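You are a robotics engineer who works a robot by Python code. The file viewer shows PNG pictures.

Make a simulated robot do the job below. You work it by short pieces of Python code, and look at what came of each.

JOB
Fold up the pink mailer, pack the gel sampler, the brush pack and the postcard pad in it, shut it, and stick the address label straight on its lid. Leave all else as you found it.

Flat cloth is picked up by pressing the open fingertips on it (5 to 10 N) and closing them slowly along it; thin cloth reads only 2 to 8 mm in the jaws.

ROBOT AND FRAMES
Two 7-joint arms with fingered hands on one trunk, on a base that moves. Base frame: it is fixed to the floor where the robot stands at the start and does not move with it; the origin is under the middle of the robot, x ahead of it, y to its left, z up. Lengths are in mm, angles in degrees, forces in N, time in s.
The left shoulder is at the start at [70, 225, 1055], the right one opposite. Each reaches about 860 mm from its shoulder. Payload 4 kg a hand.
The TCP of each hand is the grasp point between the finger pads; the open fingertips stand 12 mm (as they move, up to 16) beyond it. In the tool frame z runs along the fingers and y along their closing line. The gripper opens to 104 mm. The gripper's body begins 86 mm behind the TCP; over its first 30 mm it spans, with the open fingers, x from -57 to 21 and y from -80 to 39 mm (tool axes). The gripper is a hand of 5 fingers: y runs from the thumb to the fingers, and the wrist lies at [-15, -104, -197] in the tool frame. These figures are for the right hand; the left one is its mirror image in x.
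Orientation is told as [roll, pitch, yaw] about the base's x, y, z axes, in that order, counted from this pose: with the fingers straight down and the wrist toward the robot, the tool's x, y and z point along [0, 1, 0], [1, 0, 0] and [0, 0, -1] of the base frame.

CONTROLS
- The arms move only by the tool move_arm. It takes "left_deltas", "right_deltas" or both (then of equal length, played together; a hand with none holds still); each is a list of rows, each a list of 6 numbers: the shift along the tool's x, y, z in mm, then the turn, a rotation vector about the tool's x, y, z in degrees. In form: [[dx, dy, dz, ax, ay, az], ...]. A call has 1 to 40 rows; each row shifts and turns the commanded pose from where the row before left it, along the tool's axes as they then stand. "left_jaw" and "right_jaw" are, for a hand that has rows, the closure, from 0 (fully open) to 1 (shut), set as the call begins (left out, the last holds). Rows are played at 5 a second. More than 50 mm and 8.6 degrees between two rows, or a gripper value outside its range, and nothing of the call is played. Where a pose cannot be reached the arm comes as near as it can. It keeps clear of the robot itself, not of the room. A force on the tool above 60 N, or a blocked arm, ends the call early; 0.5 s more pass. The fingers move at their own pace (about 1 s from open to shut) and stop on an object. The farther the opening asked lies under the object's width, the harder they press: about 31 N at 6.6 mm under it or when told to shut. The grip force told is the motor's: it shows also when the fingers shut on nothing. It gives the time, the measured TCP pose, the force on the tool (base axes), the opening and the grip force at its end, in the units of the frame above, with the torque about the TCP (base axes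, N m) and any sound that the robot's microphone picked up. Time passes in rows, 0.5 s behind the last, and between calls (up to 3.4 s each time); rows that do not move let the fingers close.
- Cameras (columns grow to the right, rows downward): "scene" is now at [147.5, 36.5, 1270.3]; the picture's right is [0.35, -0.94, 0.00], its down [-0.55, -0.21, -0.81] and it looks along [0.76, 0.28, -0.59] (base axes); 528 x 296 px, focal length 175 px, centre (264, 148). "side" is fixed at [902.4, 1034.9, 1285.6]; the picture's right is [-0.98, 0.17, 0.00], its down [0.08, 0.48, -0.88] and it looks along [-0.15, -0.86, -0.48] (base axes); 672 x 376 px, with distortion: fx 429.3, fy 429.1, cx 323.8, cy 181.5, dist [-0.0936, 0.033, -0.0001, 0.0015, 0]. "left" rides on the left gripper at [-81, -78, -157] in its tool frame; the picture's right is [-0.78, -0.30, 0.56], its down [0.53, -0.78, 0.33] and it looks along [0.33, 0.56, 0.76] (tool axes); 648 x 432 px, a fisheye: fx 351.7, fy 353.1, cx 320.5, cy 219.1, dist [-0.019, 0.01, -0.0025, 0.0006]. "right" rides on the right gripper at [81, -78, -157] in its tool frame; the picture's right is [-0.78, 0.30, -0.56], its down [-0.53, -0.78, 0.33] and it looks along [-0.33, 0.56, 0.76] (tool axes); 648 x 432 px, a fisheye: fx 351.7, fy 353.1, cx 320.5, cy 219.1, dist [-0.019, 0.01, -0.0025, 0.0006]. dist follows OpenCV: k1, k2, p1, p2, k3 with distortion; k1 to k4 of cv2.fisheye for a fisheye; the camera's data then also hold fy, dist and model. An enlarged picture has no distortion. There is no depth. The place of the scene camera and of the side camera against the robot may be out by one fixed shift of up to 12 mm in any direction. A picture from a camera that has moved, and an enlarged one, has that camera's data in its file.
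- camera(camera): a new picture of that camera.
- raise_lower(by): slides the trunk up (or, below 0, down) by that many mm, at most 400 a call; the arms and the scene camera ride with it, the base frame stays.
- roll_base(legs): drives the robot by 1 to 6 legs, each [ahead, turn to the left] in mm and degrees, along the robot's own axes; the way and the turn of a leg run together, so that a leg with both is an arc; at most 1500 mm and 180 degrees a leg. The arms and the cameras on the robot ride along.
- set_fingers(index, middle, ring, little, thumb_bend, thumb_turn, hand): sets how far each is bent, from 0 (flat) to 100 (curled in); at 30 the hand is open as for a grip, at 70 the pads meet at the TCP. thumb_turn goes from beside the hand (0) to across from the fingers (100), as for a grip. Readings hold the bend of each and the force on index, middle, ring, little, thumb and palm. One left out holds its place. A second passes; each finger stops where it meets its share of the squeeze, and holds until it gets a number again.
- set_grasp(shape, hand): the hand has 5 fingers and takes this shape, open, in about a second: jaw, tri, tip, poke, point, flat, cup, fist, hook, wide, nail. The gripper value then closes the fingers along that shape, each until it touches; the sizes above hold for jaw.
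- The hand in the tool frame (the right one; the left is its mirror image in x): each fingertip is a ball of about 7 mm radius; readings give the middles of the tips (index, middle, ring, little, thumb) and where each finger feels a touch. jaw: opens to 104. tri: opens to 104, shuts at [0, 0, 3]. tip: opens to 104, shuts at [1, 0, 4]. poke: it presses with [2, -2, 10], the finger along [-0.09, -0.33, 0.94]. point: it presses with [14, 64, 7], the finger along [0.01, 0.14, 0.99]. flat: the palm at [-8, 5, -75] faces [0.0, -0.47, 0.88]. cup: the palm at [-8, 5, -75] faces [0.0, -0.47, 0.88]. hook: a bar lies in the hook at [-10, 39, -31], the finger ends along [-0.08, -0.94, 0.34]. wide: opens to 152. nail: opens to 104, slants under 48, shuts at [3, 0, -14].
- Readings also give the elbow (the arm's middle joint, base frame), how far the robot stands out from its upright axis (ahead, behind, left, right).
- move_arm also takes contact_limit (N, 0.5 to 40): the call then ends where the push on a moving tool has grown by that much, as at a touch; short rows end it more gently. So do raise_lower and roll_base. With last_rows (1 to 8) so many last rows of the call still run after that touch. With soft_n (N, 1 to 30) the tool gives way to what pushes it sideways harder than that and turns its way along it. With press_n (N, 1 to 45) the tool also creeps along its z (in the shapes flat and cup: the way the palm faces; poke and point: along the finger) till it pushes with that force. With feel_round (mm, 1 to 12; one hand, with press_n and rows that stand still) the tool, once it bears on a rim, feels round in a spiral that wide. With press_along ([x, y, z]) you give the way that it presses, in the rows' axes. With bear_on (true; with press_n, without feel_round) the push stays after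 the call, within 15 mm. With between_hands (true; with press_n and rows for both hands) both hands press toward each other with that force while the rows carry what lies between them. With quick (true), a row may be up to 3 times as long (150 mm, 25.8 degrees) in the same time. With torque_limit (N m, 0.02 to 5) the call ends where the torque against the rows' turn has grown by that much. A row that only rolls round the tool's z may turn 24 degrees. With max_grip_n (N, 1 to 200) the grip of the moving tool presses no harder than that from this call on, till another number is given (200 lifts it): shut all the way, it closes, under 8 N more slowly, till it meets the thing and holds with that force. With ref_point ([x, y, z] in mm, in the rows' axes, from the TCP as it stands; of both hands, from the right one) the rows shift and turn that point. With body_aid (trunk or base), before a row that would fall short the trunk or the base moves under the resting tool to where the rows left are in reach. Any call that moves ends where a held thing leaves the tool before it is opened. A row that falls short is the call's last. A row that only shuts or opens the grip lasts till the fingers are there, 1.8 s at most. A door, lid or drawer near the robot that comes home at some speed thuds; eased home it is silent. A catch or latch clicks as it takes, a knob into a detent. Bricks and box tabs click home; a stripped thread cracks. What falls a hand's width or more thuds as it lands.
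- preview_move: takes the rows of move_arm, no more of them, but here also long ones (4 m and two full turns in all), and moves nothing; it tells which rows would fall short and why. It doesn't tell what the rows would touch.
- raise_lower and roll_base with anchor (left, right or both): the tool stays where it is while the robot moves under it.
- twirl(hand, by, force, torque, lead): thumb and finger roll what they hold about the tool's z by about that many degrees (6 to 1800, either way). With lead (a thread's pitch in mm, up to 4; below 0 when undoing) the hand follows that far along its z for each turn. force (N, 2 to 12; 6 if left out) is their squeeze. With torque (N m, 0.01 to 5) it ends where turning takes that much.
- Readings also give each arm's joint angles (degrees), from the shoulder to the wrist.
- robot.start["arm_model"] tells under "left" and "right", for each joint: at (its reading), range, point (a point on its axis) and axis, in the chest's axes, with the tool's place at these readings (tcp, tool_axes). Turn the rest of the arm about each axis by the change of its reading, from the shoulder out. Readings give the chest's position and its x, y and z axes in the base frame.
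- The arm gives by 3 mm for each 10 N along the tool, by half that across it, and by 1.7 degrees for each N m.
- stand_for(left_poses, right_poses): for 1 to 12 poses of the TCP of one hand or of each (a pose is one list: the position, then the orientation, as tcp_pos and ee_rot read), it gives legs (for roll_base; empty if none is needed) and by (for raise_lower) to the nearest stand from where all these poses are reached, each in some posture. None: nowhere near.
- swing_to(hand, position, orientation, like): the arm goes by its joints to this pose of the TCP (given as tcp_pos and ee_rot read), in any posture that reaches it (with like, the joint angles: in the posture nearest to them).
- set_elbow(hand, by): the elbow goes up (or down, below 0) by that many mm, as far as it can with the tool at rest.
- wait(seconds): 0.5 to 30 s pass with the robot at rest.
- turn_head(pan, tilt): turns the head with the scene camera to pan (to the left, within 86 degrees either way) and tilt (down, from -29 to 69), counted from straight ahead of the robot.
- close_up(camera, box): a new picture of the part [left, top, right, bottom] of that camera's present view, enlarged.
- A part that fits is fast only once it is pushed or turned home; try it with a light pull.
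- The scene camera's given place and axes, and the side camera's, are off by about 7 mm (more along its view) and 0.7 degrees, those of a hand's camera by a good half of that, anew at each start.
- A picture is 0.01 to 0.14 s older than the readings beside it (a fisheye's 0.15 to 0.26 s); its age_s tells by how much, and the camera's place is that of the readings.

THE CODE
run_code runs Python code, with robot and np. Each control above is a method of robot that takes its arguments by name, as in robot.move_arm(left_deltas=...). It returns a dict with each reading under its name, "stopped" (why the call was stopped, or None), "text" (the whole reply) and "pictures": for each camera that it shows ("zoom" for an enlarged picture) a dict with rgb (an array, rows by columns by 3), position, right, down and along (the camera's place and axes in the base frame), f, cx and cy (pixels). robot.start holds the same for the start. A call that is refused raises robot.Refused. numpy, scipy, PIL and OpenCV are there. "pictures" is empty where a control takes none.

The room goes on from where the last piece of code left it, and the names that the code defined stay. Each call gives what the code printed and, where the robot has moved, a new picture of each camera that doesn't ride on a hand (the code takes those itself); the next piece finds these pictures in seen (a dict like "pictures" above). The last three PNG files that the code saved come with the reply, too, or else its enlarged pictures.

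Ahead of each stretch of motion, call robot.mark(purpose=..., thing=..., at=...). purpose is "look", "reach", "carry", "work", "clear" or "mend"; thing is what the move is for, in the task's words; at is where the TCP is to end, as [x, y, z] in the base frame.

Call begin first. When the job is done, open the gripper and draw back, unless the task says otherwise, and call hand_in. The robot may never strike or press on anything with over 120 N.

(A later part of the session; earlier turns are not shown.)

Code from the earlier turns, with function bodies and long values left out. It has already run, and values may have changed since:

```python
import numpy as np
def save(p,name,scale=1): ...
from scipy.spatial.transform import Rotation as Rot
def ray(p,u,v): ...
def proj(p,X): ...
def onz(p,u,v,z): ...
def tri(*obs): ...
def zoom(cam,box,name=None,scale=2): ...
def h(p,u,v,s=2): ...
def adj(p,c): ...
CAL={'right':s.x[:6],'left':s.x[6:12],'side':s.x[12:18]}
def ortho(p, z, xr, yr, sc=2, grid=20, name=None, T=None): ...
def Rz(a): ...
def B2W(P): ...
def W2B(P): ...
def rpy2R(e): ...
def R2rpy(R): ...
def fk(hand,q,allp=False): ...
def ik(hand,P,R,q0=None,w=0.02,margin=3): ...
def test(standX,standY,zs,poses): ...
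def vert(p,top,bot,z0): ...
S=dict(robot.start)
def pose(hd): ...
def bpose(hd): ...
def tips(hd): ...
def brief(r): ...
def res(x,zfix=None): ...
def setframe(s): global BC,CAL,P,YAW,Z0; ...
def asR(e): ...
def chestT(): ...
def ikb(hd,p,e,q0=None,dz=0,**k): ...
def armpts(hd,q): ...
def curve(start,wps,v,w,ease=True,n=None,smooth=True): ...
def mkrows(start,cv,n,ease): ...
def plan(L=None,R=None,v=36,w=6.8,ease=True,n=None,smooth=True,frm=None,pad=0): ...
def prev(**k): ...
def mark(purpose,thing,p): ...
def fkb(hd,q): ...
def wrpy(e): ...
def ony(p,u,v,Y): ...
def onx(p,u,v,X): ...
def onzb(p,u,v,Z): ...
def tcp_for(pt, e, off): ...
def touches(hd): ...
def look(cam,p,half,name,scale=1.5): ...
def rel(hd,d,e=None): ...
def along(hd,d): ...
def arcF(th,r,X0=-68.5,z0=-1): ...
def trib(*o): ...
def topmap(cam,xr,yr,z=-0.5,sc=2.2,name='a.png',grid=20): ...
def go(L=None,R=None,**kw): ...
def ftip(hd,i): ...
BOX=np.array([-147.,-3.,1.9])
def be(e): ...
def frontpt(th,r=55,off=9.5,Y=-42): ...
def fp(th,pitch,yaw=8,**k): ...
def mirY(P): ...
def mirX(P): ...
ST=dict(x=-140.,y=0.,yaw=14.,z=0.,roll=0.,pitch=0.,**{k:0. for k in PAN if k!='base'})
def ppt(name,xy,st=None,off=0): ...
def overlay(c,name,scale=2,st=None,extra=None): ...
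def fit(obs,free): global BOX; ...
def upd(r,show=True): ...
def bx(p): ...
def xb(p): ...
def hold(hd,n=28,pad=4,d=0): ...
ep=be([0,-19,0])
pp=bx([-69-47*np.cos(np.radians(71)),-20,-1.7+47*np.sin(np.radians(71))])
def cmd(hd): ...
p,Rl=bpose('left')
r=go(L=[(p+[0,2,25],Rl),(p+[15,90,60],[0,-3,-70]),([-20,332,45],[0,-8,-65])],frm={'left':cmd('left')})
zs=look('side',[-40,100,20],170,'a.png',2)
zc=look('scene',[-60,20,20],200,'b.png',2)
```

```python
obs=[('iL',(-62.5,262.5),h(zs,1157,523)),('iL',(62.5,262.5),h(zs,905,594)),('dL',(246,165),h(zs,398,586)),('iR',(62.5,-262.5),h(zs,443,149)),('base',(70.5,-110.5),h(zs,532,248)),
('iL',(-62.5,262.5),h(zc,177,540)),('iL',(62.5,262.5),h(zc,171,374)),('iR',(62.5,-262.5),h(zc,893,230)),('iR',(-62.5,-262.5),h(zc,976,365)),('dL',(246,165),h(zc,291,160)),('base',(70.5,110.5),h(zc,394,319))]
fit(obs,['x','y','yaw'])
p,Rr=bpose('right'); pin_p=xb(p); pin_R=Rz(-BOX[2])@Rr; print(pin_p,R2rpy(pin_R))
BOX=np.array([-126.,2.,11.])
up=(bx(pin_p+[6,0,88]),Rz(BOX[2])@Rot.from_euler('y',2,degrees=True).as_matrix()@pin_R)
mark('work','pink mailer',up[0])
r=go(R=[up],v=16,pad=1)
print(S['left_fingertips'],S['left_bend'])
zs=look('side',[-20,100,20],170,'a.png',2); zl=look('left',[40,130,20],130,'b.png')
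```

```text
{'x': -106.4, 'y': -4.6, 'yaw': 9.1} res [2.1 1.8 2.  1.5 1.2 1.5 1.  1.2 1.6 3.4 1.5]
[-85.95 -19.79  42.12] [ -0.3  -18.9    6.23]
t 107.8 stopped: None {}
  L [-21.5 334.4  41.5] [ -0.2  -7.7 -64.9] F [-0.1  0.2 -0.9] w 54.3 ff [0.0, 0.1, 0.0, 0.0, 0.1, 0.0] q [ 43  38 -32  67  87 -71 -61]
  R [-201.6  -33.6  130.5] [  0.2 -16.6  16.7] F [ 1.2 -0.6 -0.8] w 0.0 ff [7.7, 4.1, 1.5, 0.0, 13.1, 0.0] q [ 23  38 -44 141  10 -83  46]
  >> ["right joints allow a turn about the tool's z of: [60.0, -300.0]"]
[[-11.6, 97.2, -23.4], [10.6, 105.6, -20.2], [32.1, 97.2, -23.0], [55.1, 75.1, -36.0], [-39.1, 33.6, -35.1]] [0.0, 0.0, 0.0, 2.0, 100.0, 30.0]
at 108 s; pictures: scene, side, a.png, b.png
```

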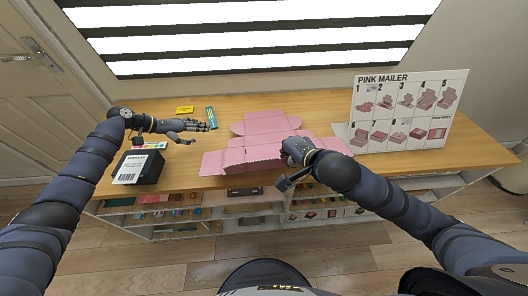

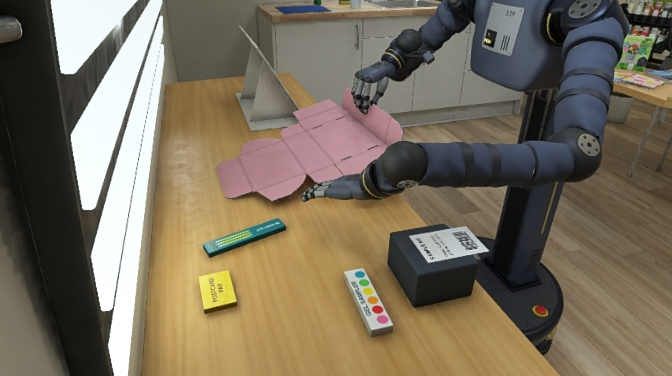

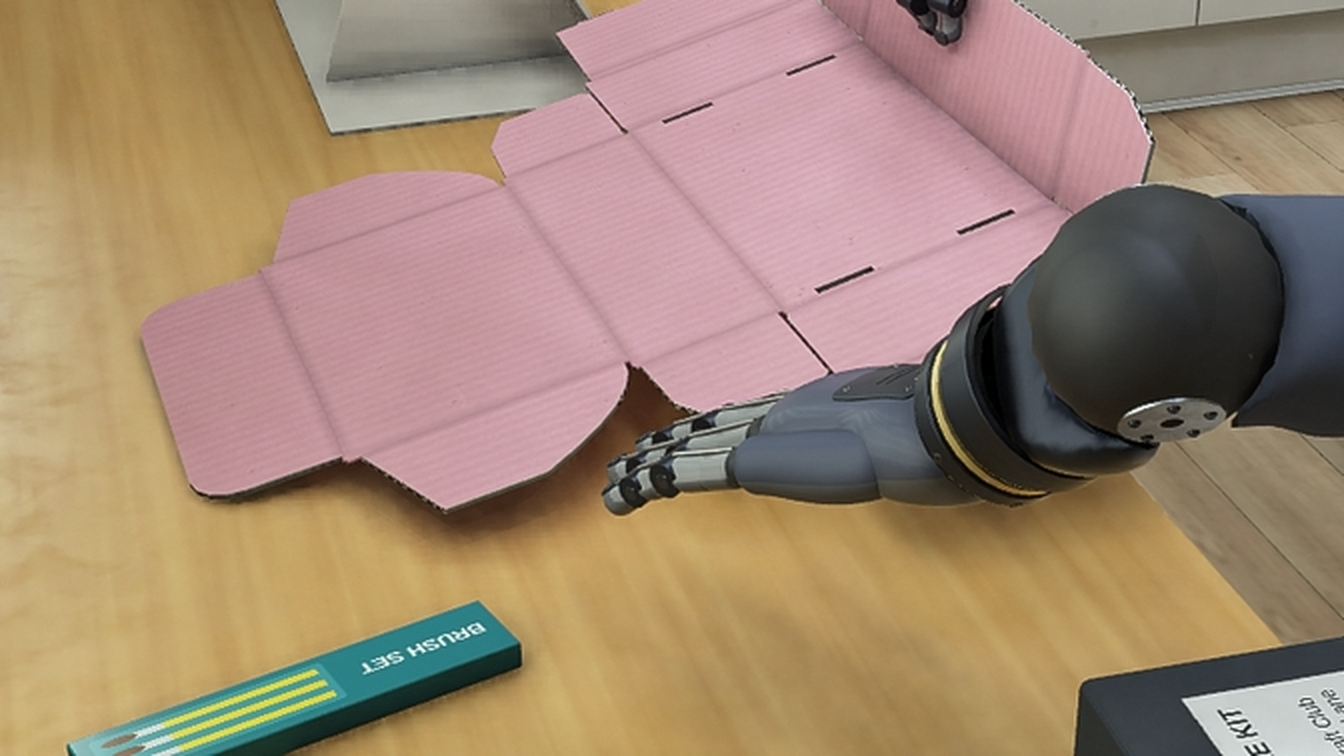

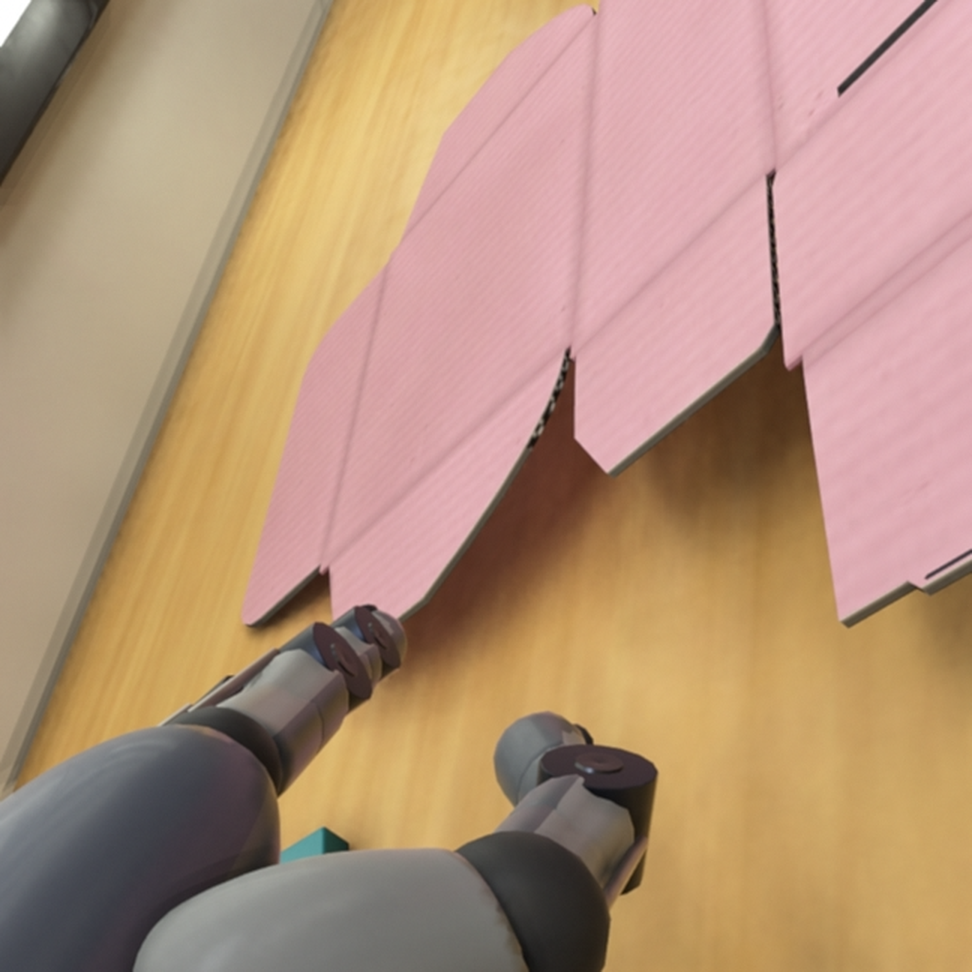

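```python
r=upd(robot.set_fingers(hand='left',thumb_turn=100),False); print(S['left_fingertips'],S['left_bend'])
obs=[('dL',(246,165),h(zs,444,508)),('dL',(200,165),h(zs,552,470)),('lid',(143.5,102),h(zs,628,362)),('base',(70.5,110.5),h(zs,781,313)),('base',(70.5,-110.5),h(zs,624,131)),('iR',(62.5,-262.5),h(zs,557,33)),('lid',(276,102),h(zs,344,459)),('lid',(276,-102),h(zs,260,270)),
('dL',(200,165),h(zl,427,600,1.5)),('lid',(143.5,102),h(zl,568,347,1.5)),('base',(70.5,110.5),h(zl,772,172,1.5)),('eBL',(123,174),h(zl,609,472,1.5)),('iL',(62.5,262.5),h(zl,842,621,1.5)),('lid',(276,102),h(zl,323,569,1.5))]
ST.update(x=-126,y=2,yaw=11,z=70,pitch=12)
fit(obs,['x','y','z','yaw','pitch','roll','B','lid','dL'])
for nm,q in [('eBL',(75,174)),('eBL',(123,174)),('eBL',(137.5,148)),('dL',(162,137)),('dL',(200,165)),('dL',(246,165)),('iL',(62.5,262.5))]: print(nm,q,ppt(nm,q))
```

```text
[[-11.6, 97.2, -23.4], [10.6, 105.6, -20.2], [32.1, 97.2, -23.0], [55.1, 75.1, -36.0], [-37.6, 34.1, -36.6]] [0.0, 0.0, 0.0, 2.0, 99.0, 32.0]
{'x': -126.4, 'y': -7.7, 'z': 77.3, 'yaw': 3.4, 'pitch': 20.0, 'roll': -0.5, 'B': 6.9, 'lid': 2.4, 'dL': 0.3} res [0.6 1.9 1.  0.5 2.  0.6 1.1 0.9 0.9 1.1 1.9 0.8 0.9 2.2]
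eBL (75, 174) [-66.31 170.16  50.36]
eBL (123, 174) [-19.64 172.95  39.53]
eBL (137.5, 148) [ -3.93 147.85  36.47]
dL (162, 137) [ 20.73 138.31  32.04]
dL (200, 165) [ 56.31 168.5   24.96]
dL (246, 165) [101.44 171.22  16.49]
iL (62.5, 262.5) [-83.57 257.79  53.15]
at 109 s; pictures: scene, side
```

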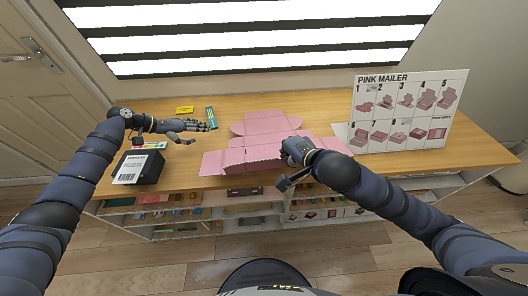

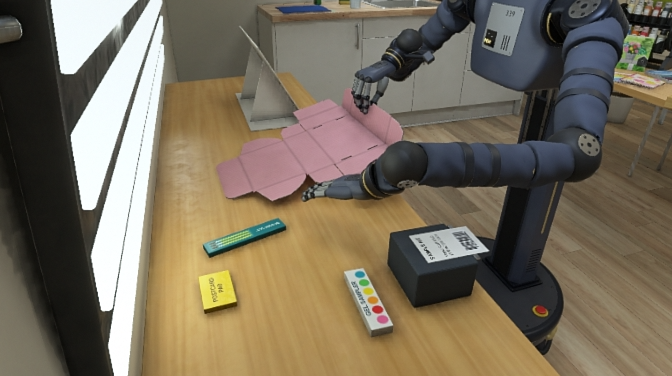

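```python
upd(robot.set_grasp(shape='point',hand='left'),False); print(S['left_fingertips'],S['left_bend'])
upd(robot.set_fingers(hand='left',index=0),False); print(S['left_fingertips'],S['left_bend'])
zc=look('scene',bpose('left')[0]+[0,0,40],110,'a.png',2); zs=look('side',bpose('left')[0]+[0,0,40],130,'b.png',2)
p=robot.camera(camera='left')['pictures']['left']; save(p,'c.png',1.5)
```

```text
[[-14.6, 64.1, -1.0], [9.6, -7.7, -51.8], [23.7, -10.7, -57.0], [39.2, -10.3, -60.4], [-17.7, 31.1, -26.4]] [28.0, 97.0, 96.0, 95.0, 100.0, 63.0]
[[-12.2, 94.6, -23.2], [10.8, -7.9, -56.2], [24.4, -9.4, -62.0], [36.7, -9.1, -65.4], [-17.8, 29.4, -27.0]] [1.0, 100.0, 100.0, 98.0, 97.0, 87.0]
at 111 s; pictures: scene, side, a.png, b.png, c.png
```

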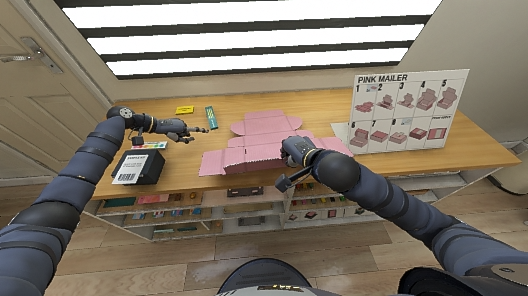

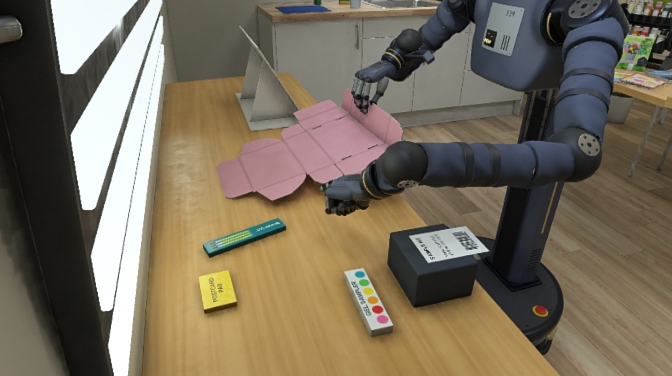

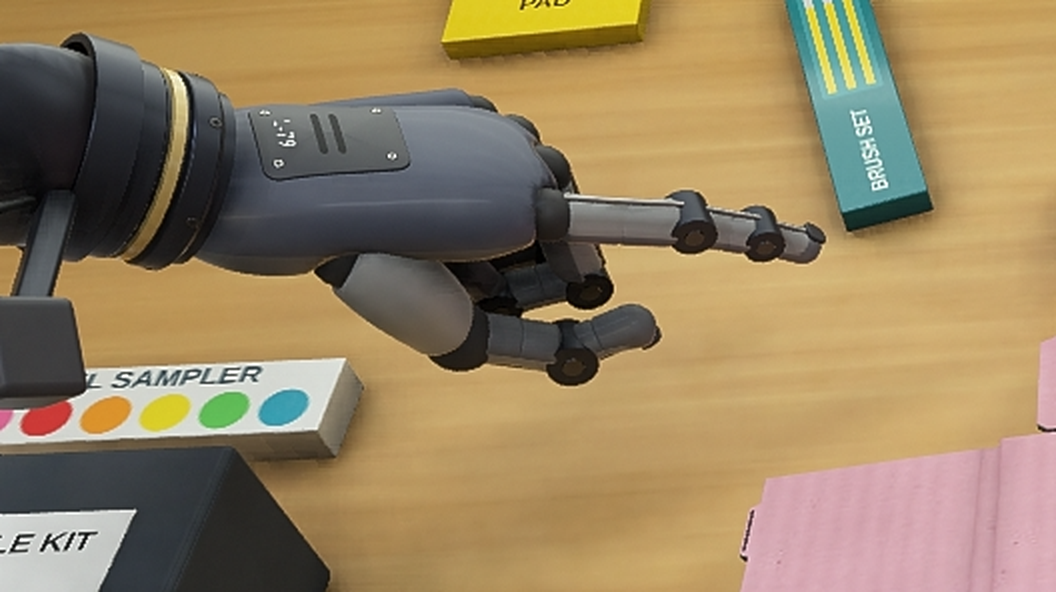

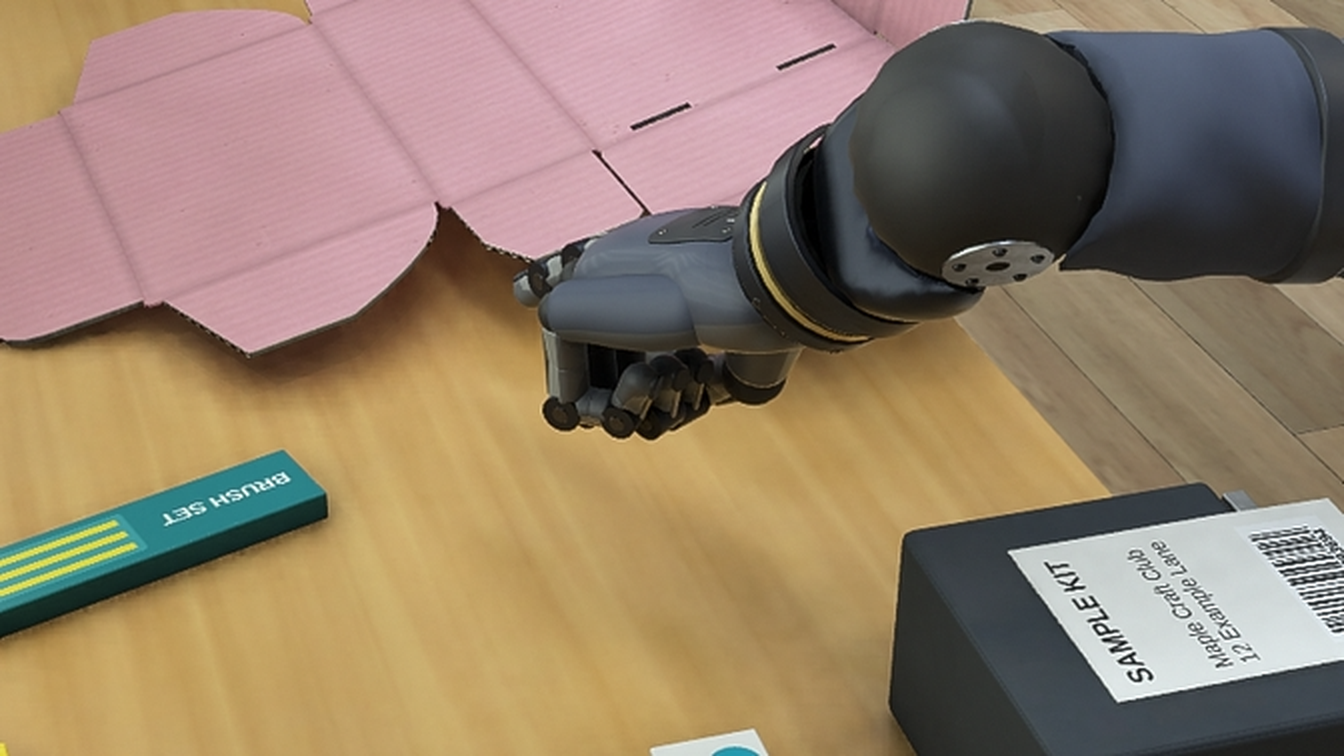

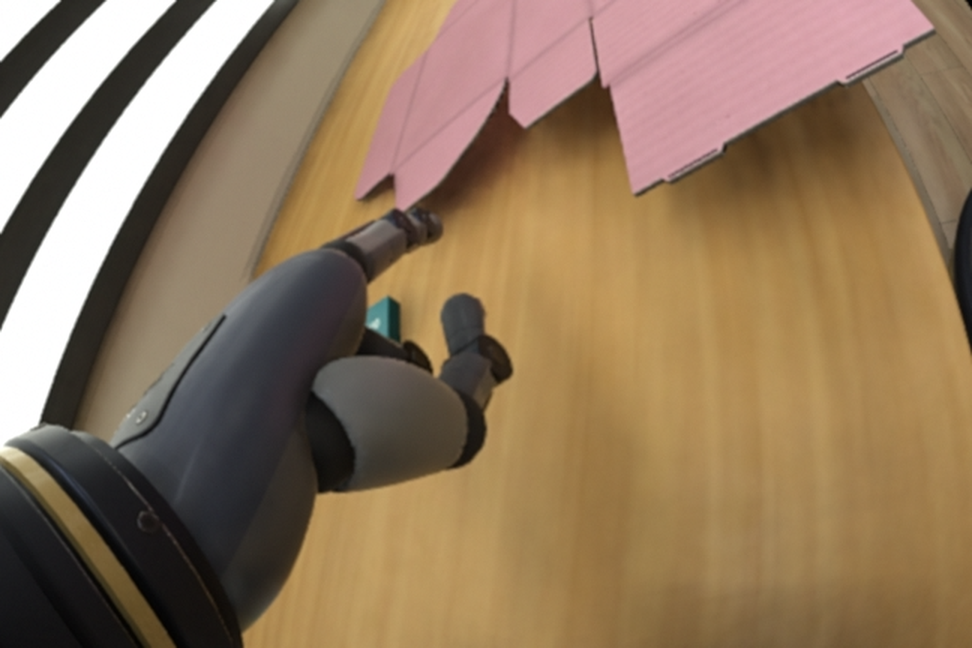

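```python
pc=adj(p,CAL['left']); pl,Rl=bpose('left')
def tool(hd,X): p_,R_=bpose(hd); return (np.array(X)-p_)@R_
for nm,o in [('thumb IP',[h(zc,572,366),h(pc,493,358,1.5)]),('thumb MCP',[h(zc,460,342),h(pc,460,432,1.5),h(zs,752,378)]),('thumb tip',[h(zc,634,326),h(pc,463,315,1.5)]),('thumb CMC',[h(zc,345,277),h(pc,335,430,1.5)]),
  ('idx MCP',[h(zc,548,213),h(pc,343,268,1.5)]),('idx PIP',[h(zc,694,236),h(pc,399,229,1.5)]),('mid PIP',[h(zc,590,290),h(pc,415,358,1.5)])]:
    X,e=trib(*o); print(nm,tool('left',X),e)
print('little PIP',tool('left',ony(zs,*h(zs,560,412)[1:],pl[1]+10)))
```

```text
thumb IP [-24.1    7.26 -29.22] [0.5, 0.5]
thumb MCP [-13.98 -18.16 -48.25] [2.3, 2.3, 0.5]
thumb tip [-18.07  30.11 -27.13] [0.8, 0.8]
thumb CMC [-17.82 -29.95 -95.93] [0.9, 0.9]
idx MCP [-11.36  28.36 -78.44] [2.0, 2.0]
idx PIP [-15.2   62.7  -48.01] [1.3, 1.3]
mid PIP [  1.72  22.52 -32.57] [0.6, 0.6]
little PIP [ 44.36  15.12 -38.75]
at 111 s; pictures: none, as the robot has not moved
```

```python
IXL=np.array([-12.2,94.6,-23.2])
def lp(pt,e): return (tcp_for(pt,e,IXL),e)
pr,Rr=bpose('right')
# hand yaw +2.5 about the pinch, 24 mm nearer, 10 mm higher
up2=(pr+[-24,3,10],Rz(2.5)@Rr)
BOX=np.array([-150.,-1.,5.5])
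e0=[0,0,-70]
mark('reach','pink mailer lid',lp(bx([180,130,6]),e0)[0])
r=go(L=[lp(bx([168,225,35]),[0,-4,-68]),lp(bx([170,192,7]),e0)],R=[up2],v=25,show=False)
r=go(L=[lp(bx([180,128,6.5]),e0)],v=18,pad=1)
zs=look('side',[-20,100,20],170,'a.png',2); zl=look('left',[20,130,20],110,'b.png')
```

```text
>> ['right hand out of reach, approached as far as the arm can: row 3 (row 3: joint 4 at its end (1 is at the shoulder); short by 11.0 mm and 1.0 degrees)', "left joints allow a turn about the tool's z of: [40.0, -190.0]", "right joints allow a turn about the tool's z of: [60.0, -310.0]"]
t 113.2 stopped: None {}
  L [ -4.1 235.8 -17.3] [ -0.2   0.3 -70.1] F [-0.3  0.1 -0.1] w 51.5 ff [0.0, 0.1, 0.2, 0.0, 0.0, 0.1] q [ 48  24 -41  56  75 -69 -60]
  R [-215.3  -30.3  137.3] [  0.1 -16.6  18.6] F [ 0.1  0.4 -0.2] w 0.0 ff [7.9, 4.7, 0.7, 0.0, 13.5, 0.0] q [ 23  39 -45 144  11 -84  46]
  >> ["left joints allow a turn about the tool's z of: [30.0, -180.0]"]
at 113 s; pictures: scene, side, a.png, b.png
```

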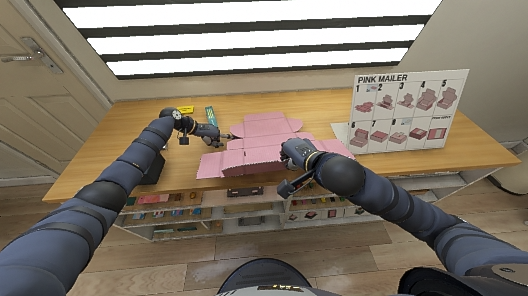

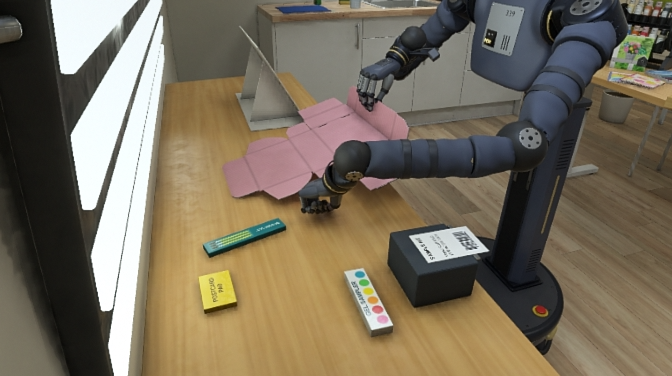

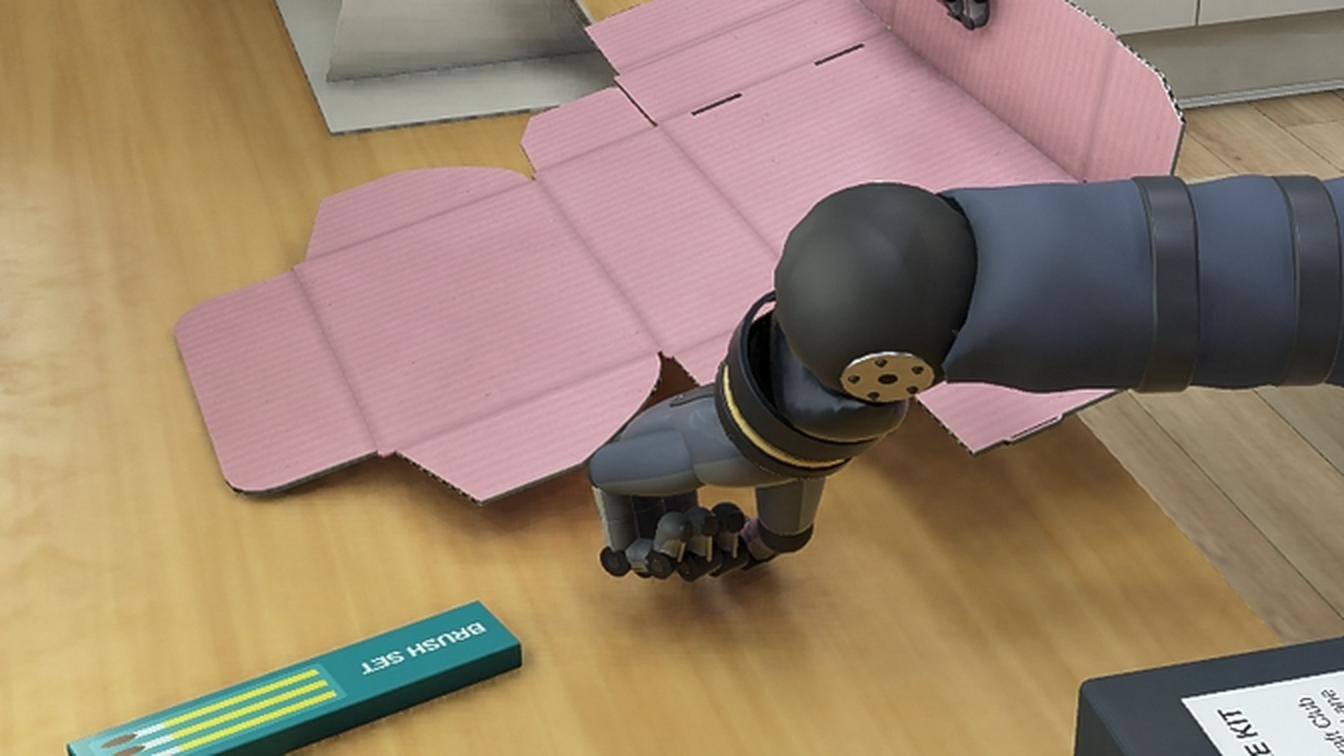

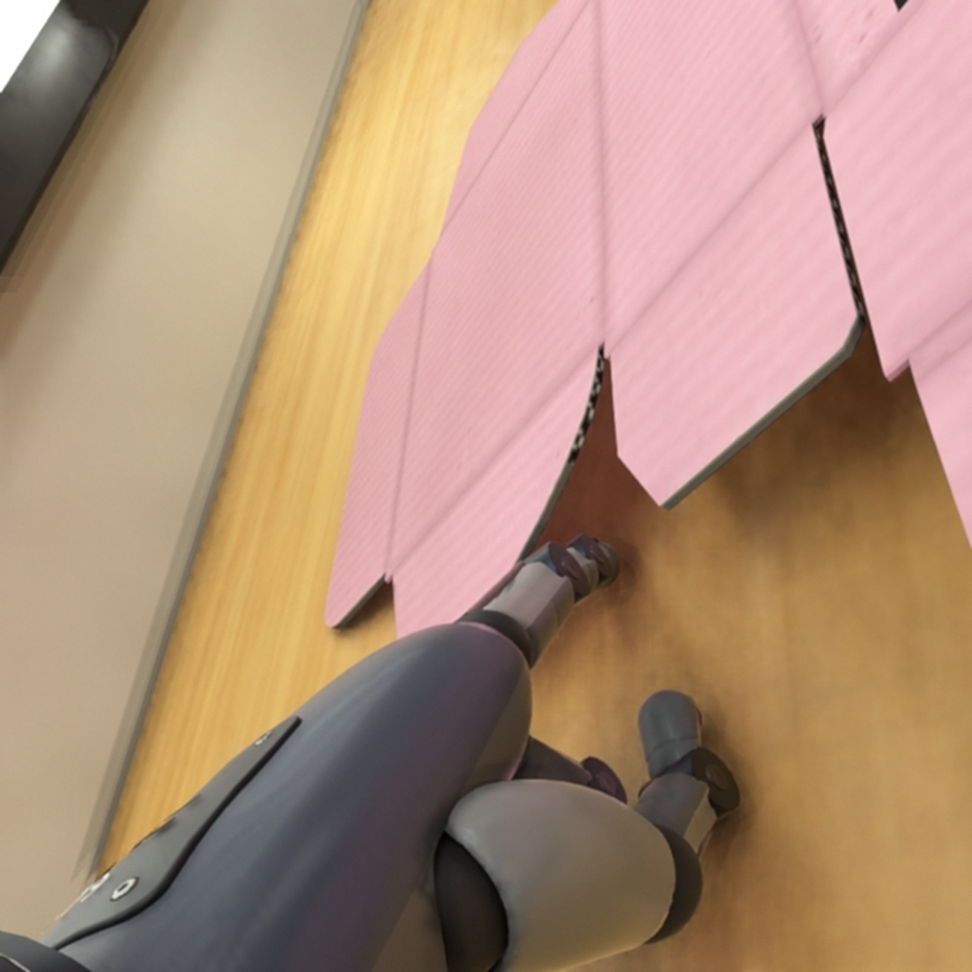

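```python
obs=[('dL',(246,165),h(zs,481,500)),('lid',(143.5,102),h(zs,660,352)),('base',(70.5,-110.5),h(zs,654,125)),('iR',(62.5,-262.5),h(zs,585,27)),('lid',(276,102),h(zs,379,454)),('lid',(276,-102),h(zs,293,268)),('iL',(62.5,262.5),h(zs,975,450)),('base',(-69,110),h(zs,1083,181)),
('lid',(143.5,102),h(zl,601,345,1.5)),('base',(70.5,110.5),h(zl,819,121,1.5)),('eBL',(123,174),h(zl,663,505,1.5)),('lid',(276,102),h(zl,386,577,1.5))]
fit(obs,['x','y','z','yaw','pitch','roll','B','lid'])
t=tips('left')[0]; print(t)
for nm,q in [('eBL',(137.5,148)),('dL',(162,137)),('dL',(178,150)),('dL',(200,165)),('lid',(185,102)),('base',(-69,0))]: print(nm,q,ppt(nm,q))
print(xb(t), bpose('right')[0])
```

```text
{'x': -143.0, 'y': -5.9, 'z': 76.0, 'yaw': 3.2, 'pitch': 15.6, 'roll': -0.1, 'B': 1.2, 'lid': 2.8} res [0.9 0.9 1.1 0.5 1.  1.  1.3 0.2 1.5 2.9 0.7 1.9]
[ 17.2  140.96   7.15]
eBL (137.5, 148) [-18.55 149.36  39.74]
dL (162, 137) [  5.97 139.72  34.78]
dL (178, 150) [ 20.89 153.59  31.61]
dL (200, 165) [ 41.57 169.79  27.23]
lid (185, 102) [ 30.41 106.06  30.  ]
base (-69, 0) [-209.08   -9.67   93.93]
[168.28 137.6    7.15] [-215.27  -30.33  137.32]
at 113 s; pictures: none, as the robot has not moved
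```

```python
pr,Rr=bpose('right')
BOX=np.array([-147.,-6.,3.2])
mark('work','pink mailer lid',lp(bx([190,88,30]),[0,-16,-74])[0])
r=go(L=[lp(bx([186,122,8]),[0,-2,-71]),lp(bx([192,104,14]),[0,-6,-72])],v=14,show=False)
BOX=np.array([-151.,-6.,3.5])
r=go(L=[lp(bx([192,88,30]),[0,-15,-75])],R=[(pr+[-8,0,-40],Rr),([-227,-30,42.5],Rz(0.7)@Rr)],frm={'right':up2},v=16,pad=1)
zs=look('side',[-60,100,20],190,'a.png',2); zl=look('left',[0,130,20],110,'b.png'); zc=look('scene',[-100,20,20],200,'c.png',2)
```

```text
>> ["left joints allow a turn about the tool's z of: [20.0, -170.0]"]
t 116.6 stopped: None {}
  L [ 24.2 179.3 -17.1] [  0.3 -14.9 -75.3] F [-1.  -0.2  0. ] w 50.6 ff [0.9, 0.1, 0.0, 0.0, 0.1, 0.1] q [ 51  14 -34  39  86 -67 -81]
  R [-217.4  -28.7   39.5] [  0.  -16.9  18.3] F [-2.4  0.2  4.8] w 0.0 ff [12.5, 3.6, 0.1, 0.1, 15.6, 0.0] q [ 11  41 -51 134  -4 -66  49]
  >> ["left joints allow a turn about the tool's z of: [10.0, -180.0]", "right joints allow a turn about the tool's z of: [90.0, -300.0]"]
at 117 s; pictures: scene, side, a.png, b.png, c.png
```

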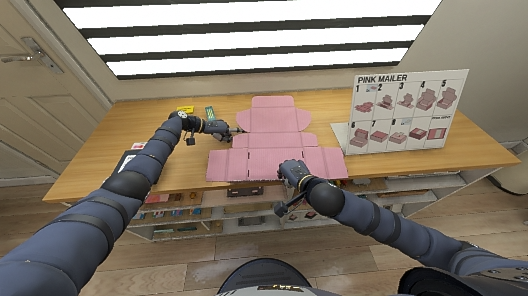

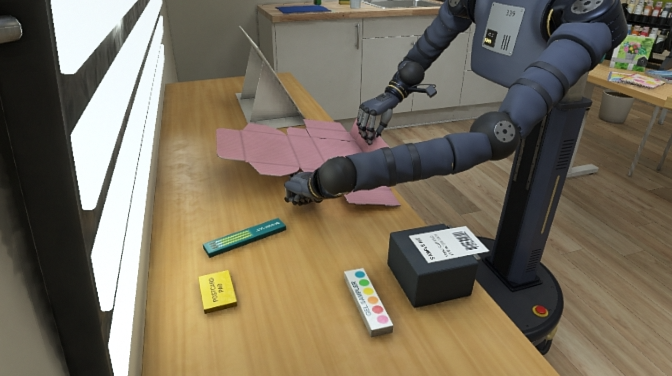

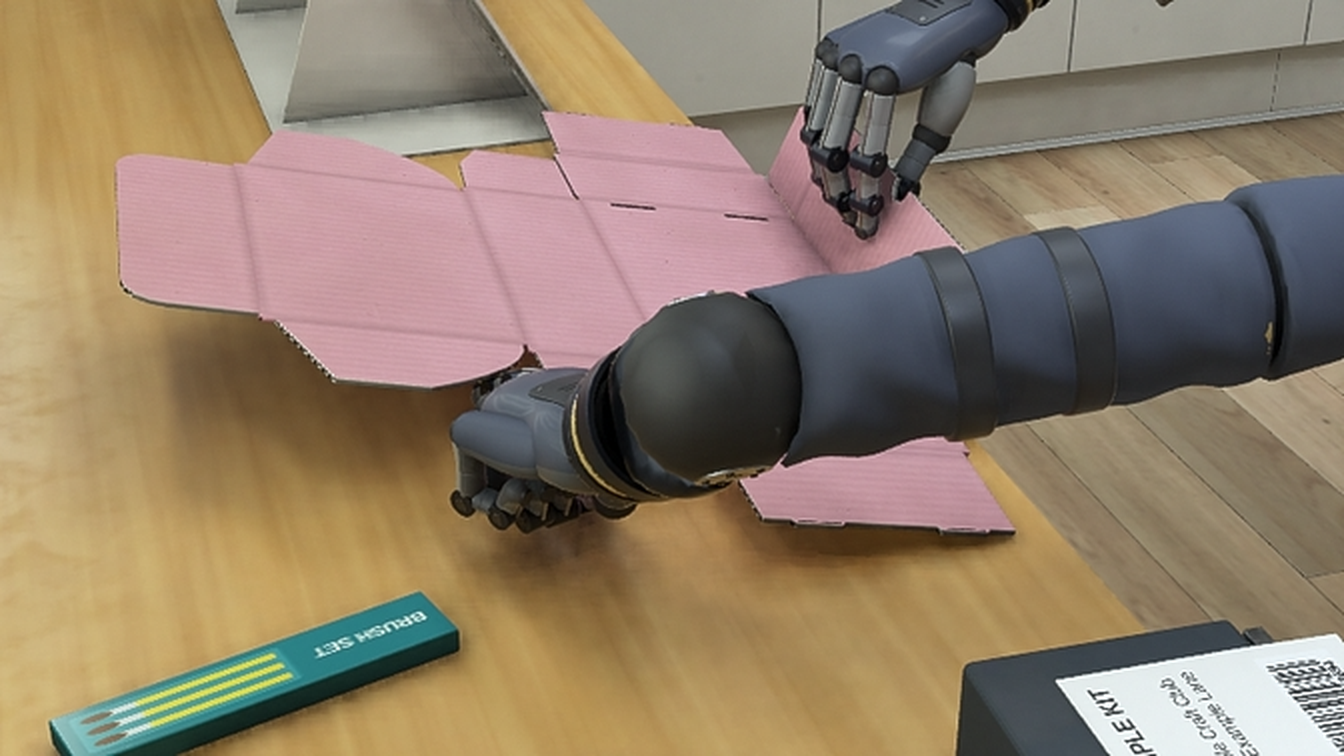

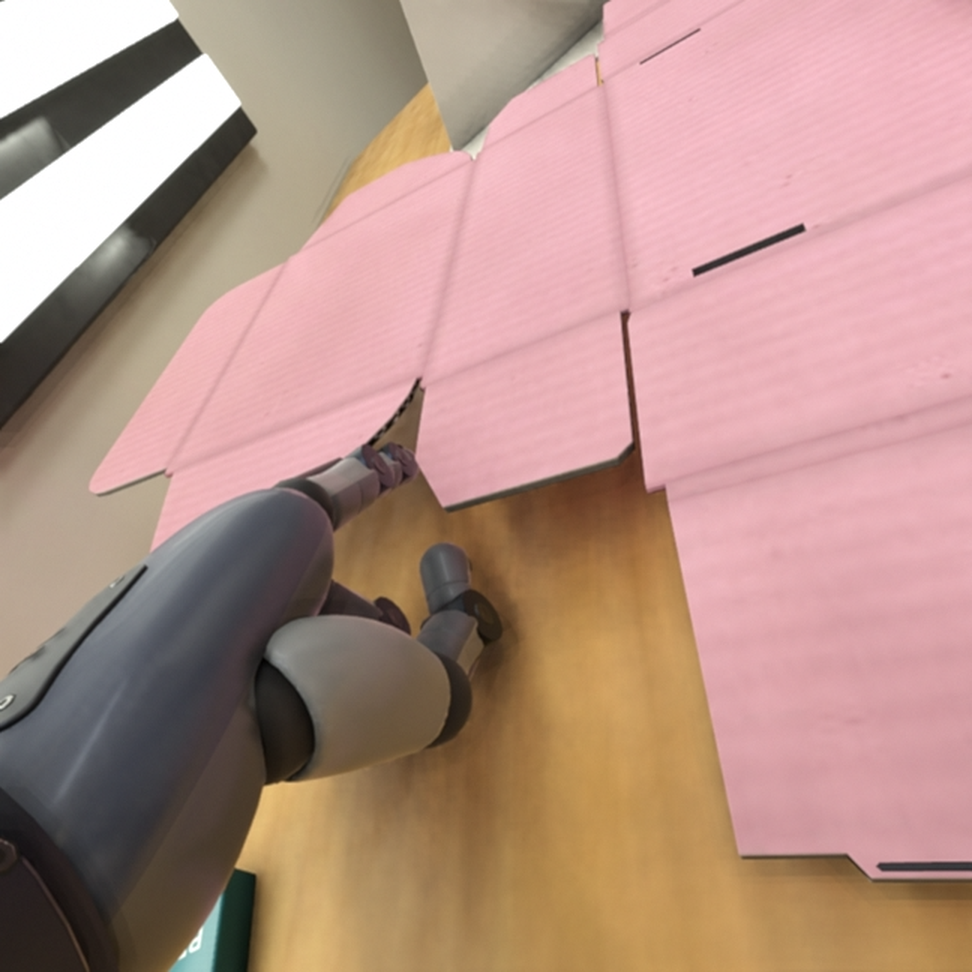

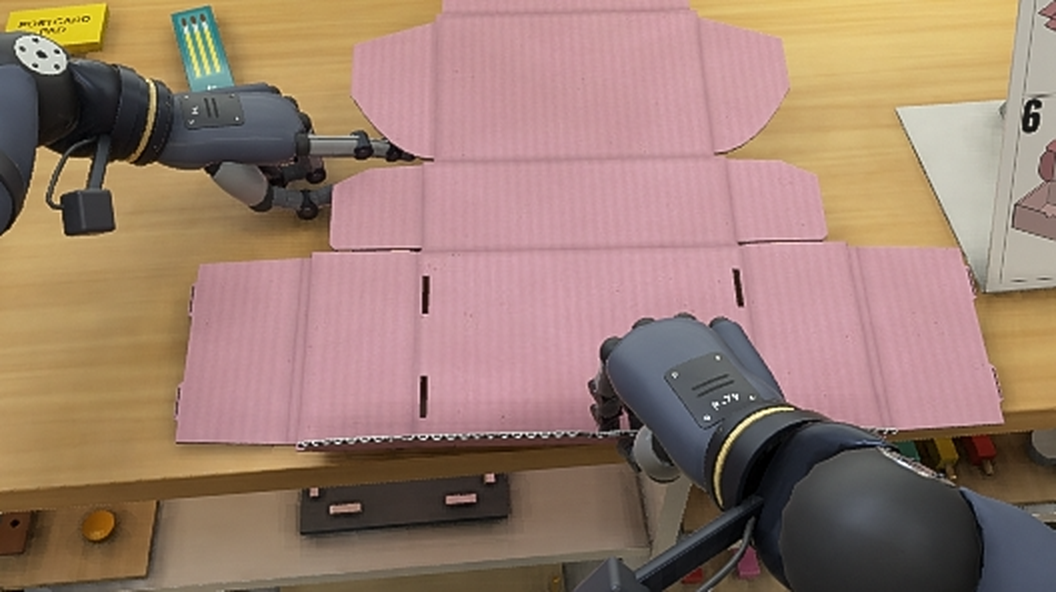

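```python
obs=[('dL',(246,165),h(zs,334,378)),('lid',(143.5,102),h(zs,525,345)),('base',(70.5,-110.5),h(zs,577,197)),('iR',(62.5,-262.5),h(zs,542,112)),('lid',(276,102),h(zs,260,315)),('lid',(276,-102),h(zs,233,164)),('iL',(62.5,262.5),h(zs,762,517)),('iL',(-62.5,262.5),h(zs,1015,531)),('iR',(-62.5,-262.5),h(zs,719,129)),
('lid',(143.5,102),h(zl,418,378,1.5)),('base',(70.5,110.5),h(zl,625,311,1.5)),('eBL',(123,174),h(zl,445,507,1.5)),('iL',(62.5,262.5),h(zl,739,855,1.5)),
('iL',(-62.5,262.5),h(zc,176,442)),('iR',(-62.5,-262.5),h(zc,1002,423)),('base',(70.5,110.5),h(zc,423,250)),('base',(70.5,-110.5),h(zc,738,244)),('eFL',(-123,174),h(zc,298,445))]
ST.update(z=15,pitch=-12,yaw=-2,x=-135)
fit(obs,['x','y','z','yaw','pitch','roll','B','lid','dL','F'])
for nm,q in [('base',(-69,111)),('base',(-69,-111)),('lid',(185,102)),('dL',(178,150))]: print(nm,q,ppt(nm,q))
print(xb(tips('left')[0]),tool('left',tips('left')[0]),S.get('left_touch'))
```

```text
{'x': -131.7, 'y': -13.9, 'z': 14.0, 'yaw': -3.4, 'pitch': -11.2, 'roll': -0.0, 'B': -0.6, 'lid': 4.2, 'dL': 2.8, 'F': 79.4} res [0.9 2.7 1.  0.7 1.2 1.2 0.8 1.1 0.3 1.8 2.6 2.1 2.  1.6 1.7 2.3 1.3 0.4]
base (-69, 111) [-192.9   100.93    0.05]
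base (-69, -111) [-206.18 -120.67    0.13]
lid (185, 102) [54.75 77.09 51.24]
dL (178, 150) [ 50.26 125.33  51.71]
[167.06 119.66  29.35] [ -3.8  94.6 -22.9] [[-6.3, 84.7, -46.1], None, None, None, None]
at 117 s; pictures: none, as the robot has not moved
```

```python
pr,Rr=cmd('right'); MO=np.array([-11,59,4.5])
eh=be([-2,0,4])
mark('work','pink mailer base',tcp_for(bx([-8,2,8]),eh,MO))
d=plan(R=[(pr+[3,4,4],Rot.from_euler('z',-5,degrees=True).as_matrix()@Rr),(tcp_for(bx([-8,2,23]),eh,MO),eh)],frm={'right':(pr,Rr)},v=10,w=4.5)
d['right_deltas']=[[0]*6]*2+d['right_deltas']
r=upd(robot.move_arm(**d,right_jaw=0.0,max_grip_n=200))
print(xb(tips('right')[[0,1,4]]))
zc=look('scene',[-100,20,20],200,None); overlay(zc,'c.png')
```

```text
t 120.9 stopped: None {}
  L [ 24.7 179.6 -17.1] [  0.1 -14.9 -75.1] F [-0.4  0.1  0.5] w 51.4 ff [0.0, 0.0, 0.1, 0.0, 0.1, 0.0] q [ 51  14 -34  39  86 -67 -81]
  R [-198.3   -0.5   30.4] [-2.1  0.1  0.6] F [-0.4  0.5 -0.6] w 103.0 ff [0.0, 0.1, 0.0, 0.1, 0.0, 0.0] q [ 20  20 -49 122  -1 -98  50]
[[ -10.08   19.59   26.59]
 [  -7.82    1.72   27.25]
 [-127.37    5.37   29.11]]
at 121 s; pictures: scene, side, c.png
```

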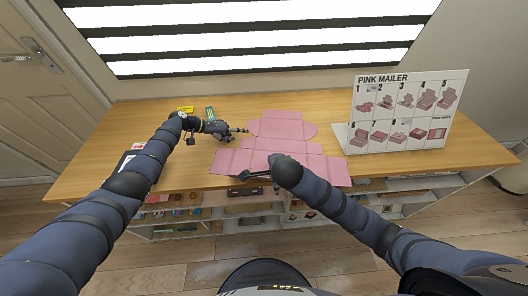

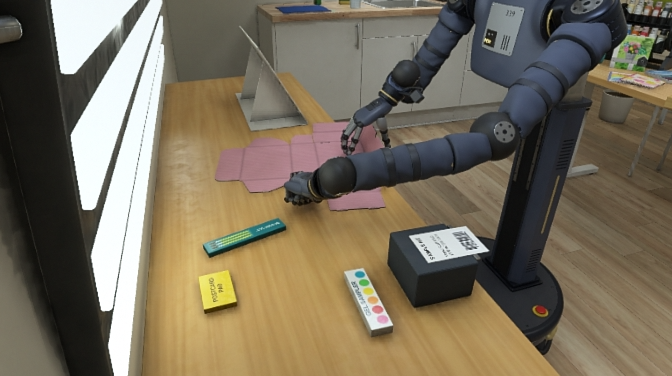

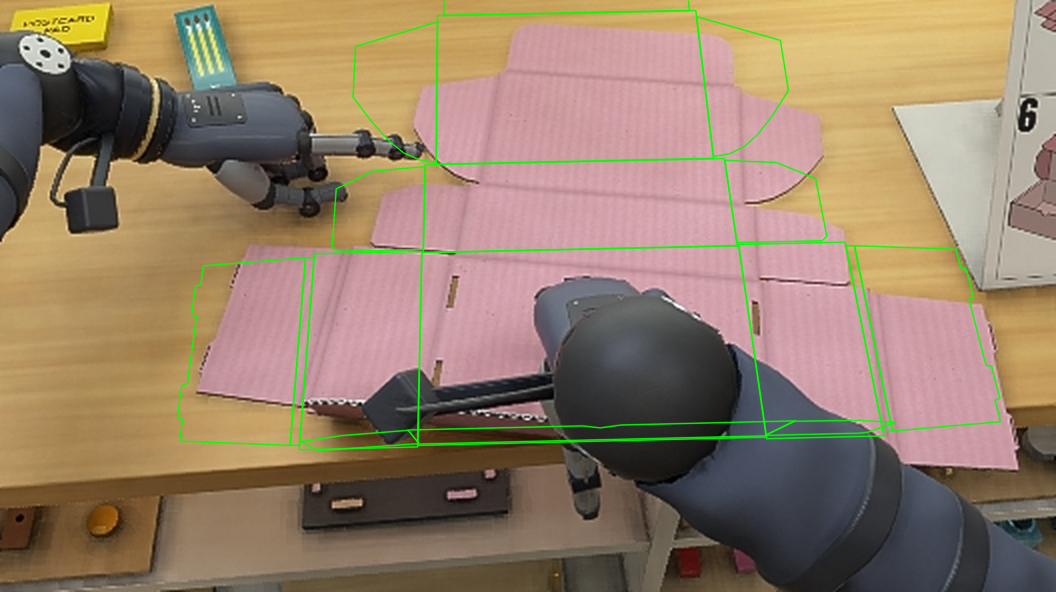

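```python
zc=look('scene',[-100,20,20],200,None); zs=look('side',[-60,100,20],190,'a.png',2)
obs=[('iL',(-62.5,262.5),h(zc,197,392)),('iL',(62.5,262.5),h(zc,248,246)),('iR',(-62.5,-262.5),h(zc,1018,469)),('iR',(62.5,-262.5),h(zc,982,305)),('base',(70.5,110.5),h(zc,455,254)),('base',(70.5,-110.5),h(zc,761,277)),('lid',(143.5,102),h(zc,478,182)),('eFL',(-123,174),h(zc,303,402))]
ST.update(z=0,pitch=0,roll=0,B=0,lid=0,dL=0,F=71)
fit(obs,['x','y','yaw','F'])
overlay(zs,'a.png'); zr=look('right',[-200,60,10],120,None); overlay(zr,'b.png',1.5)
```

```text
{'x': -129.6, 'y': -24.8, 'yaw': -10.9, 'F': 69.2} res [0.3 0.8 1.1 1.6 0.5 1.7 0.6 2.1]
at 121 s; pictures: a.png, b.png
```

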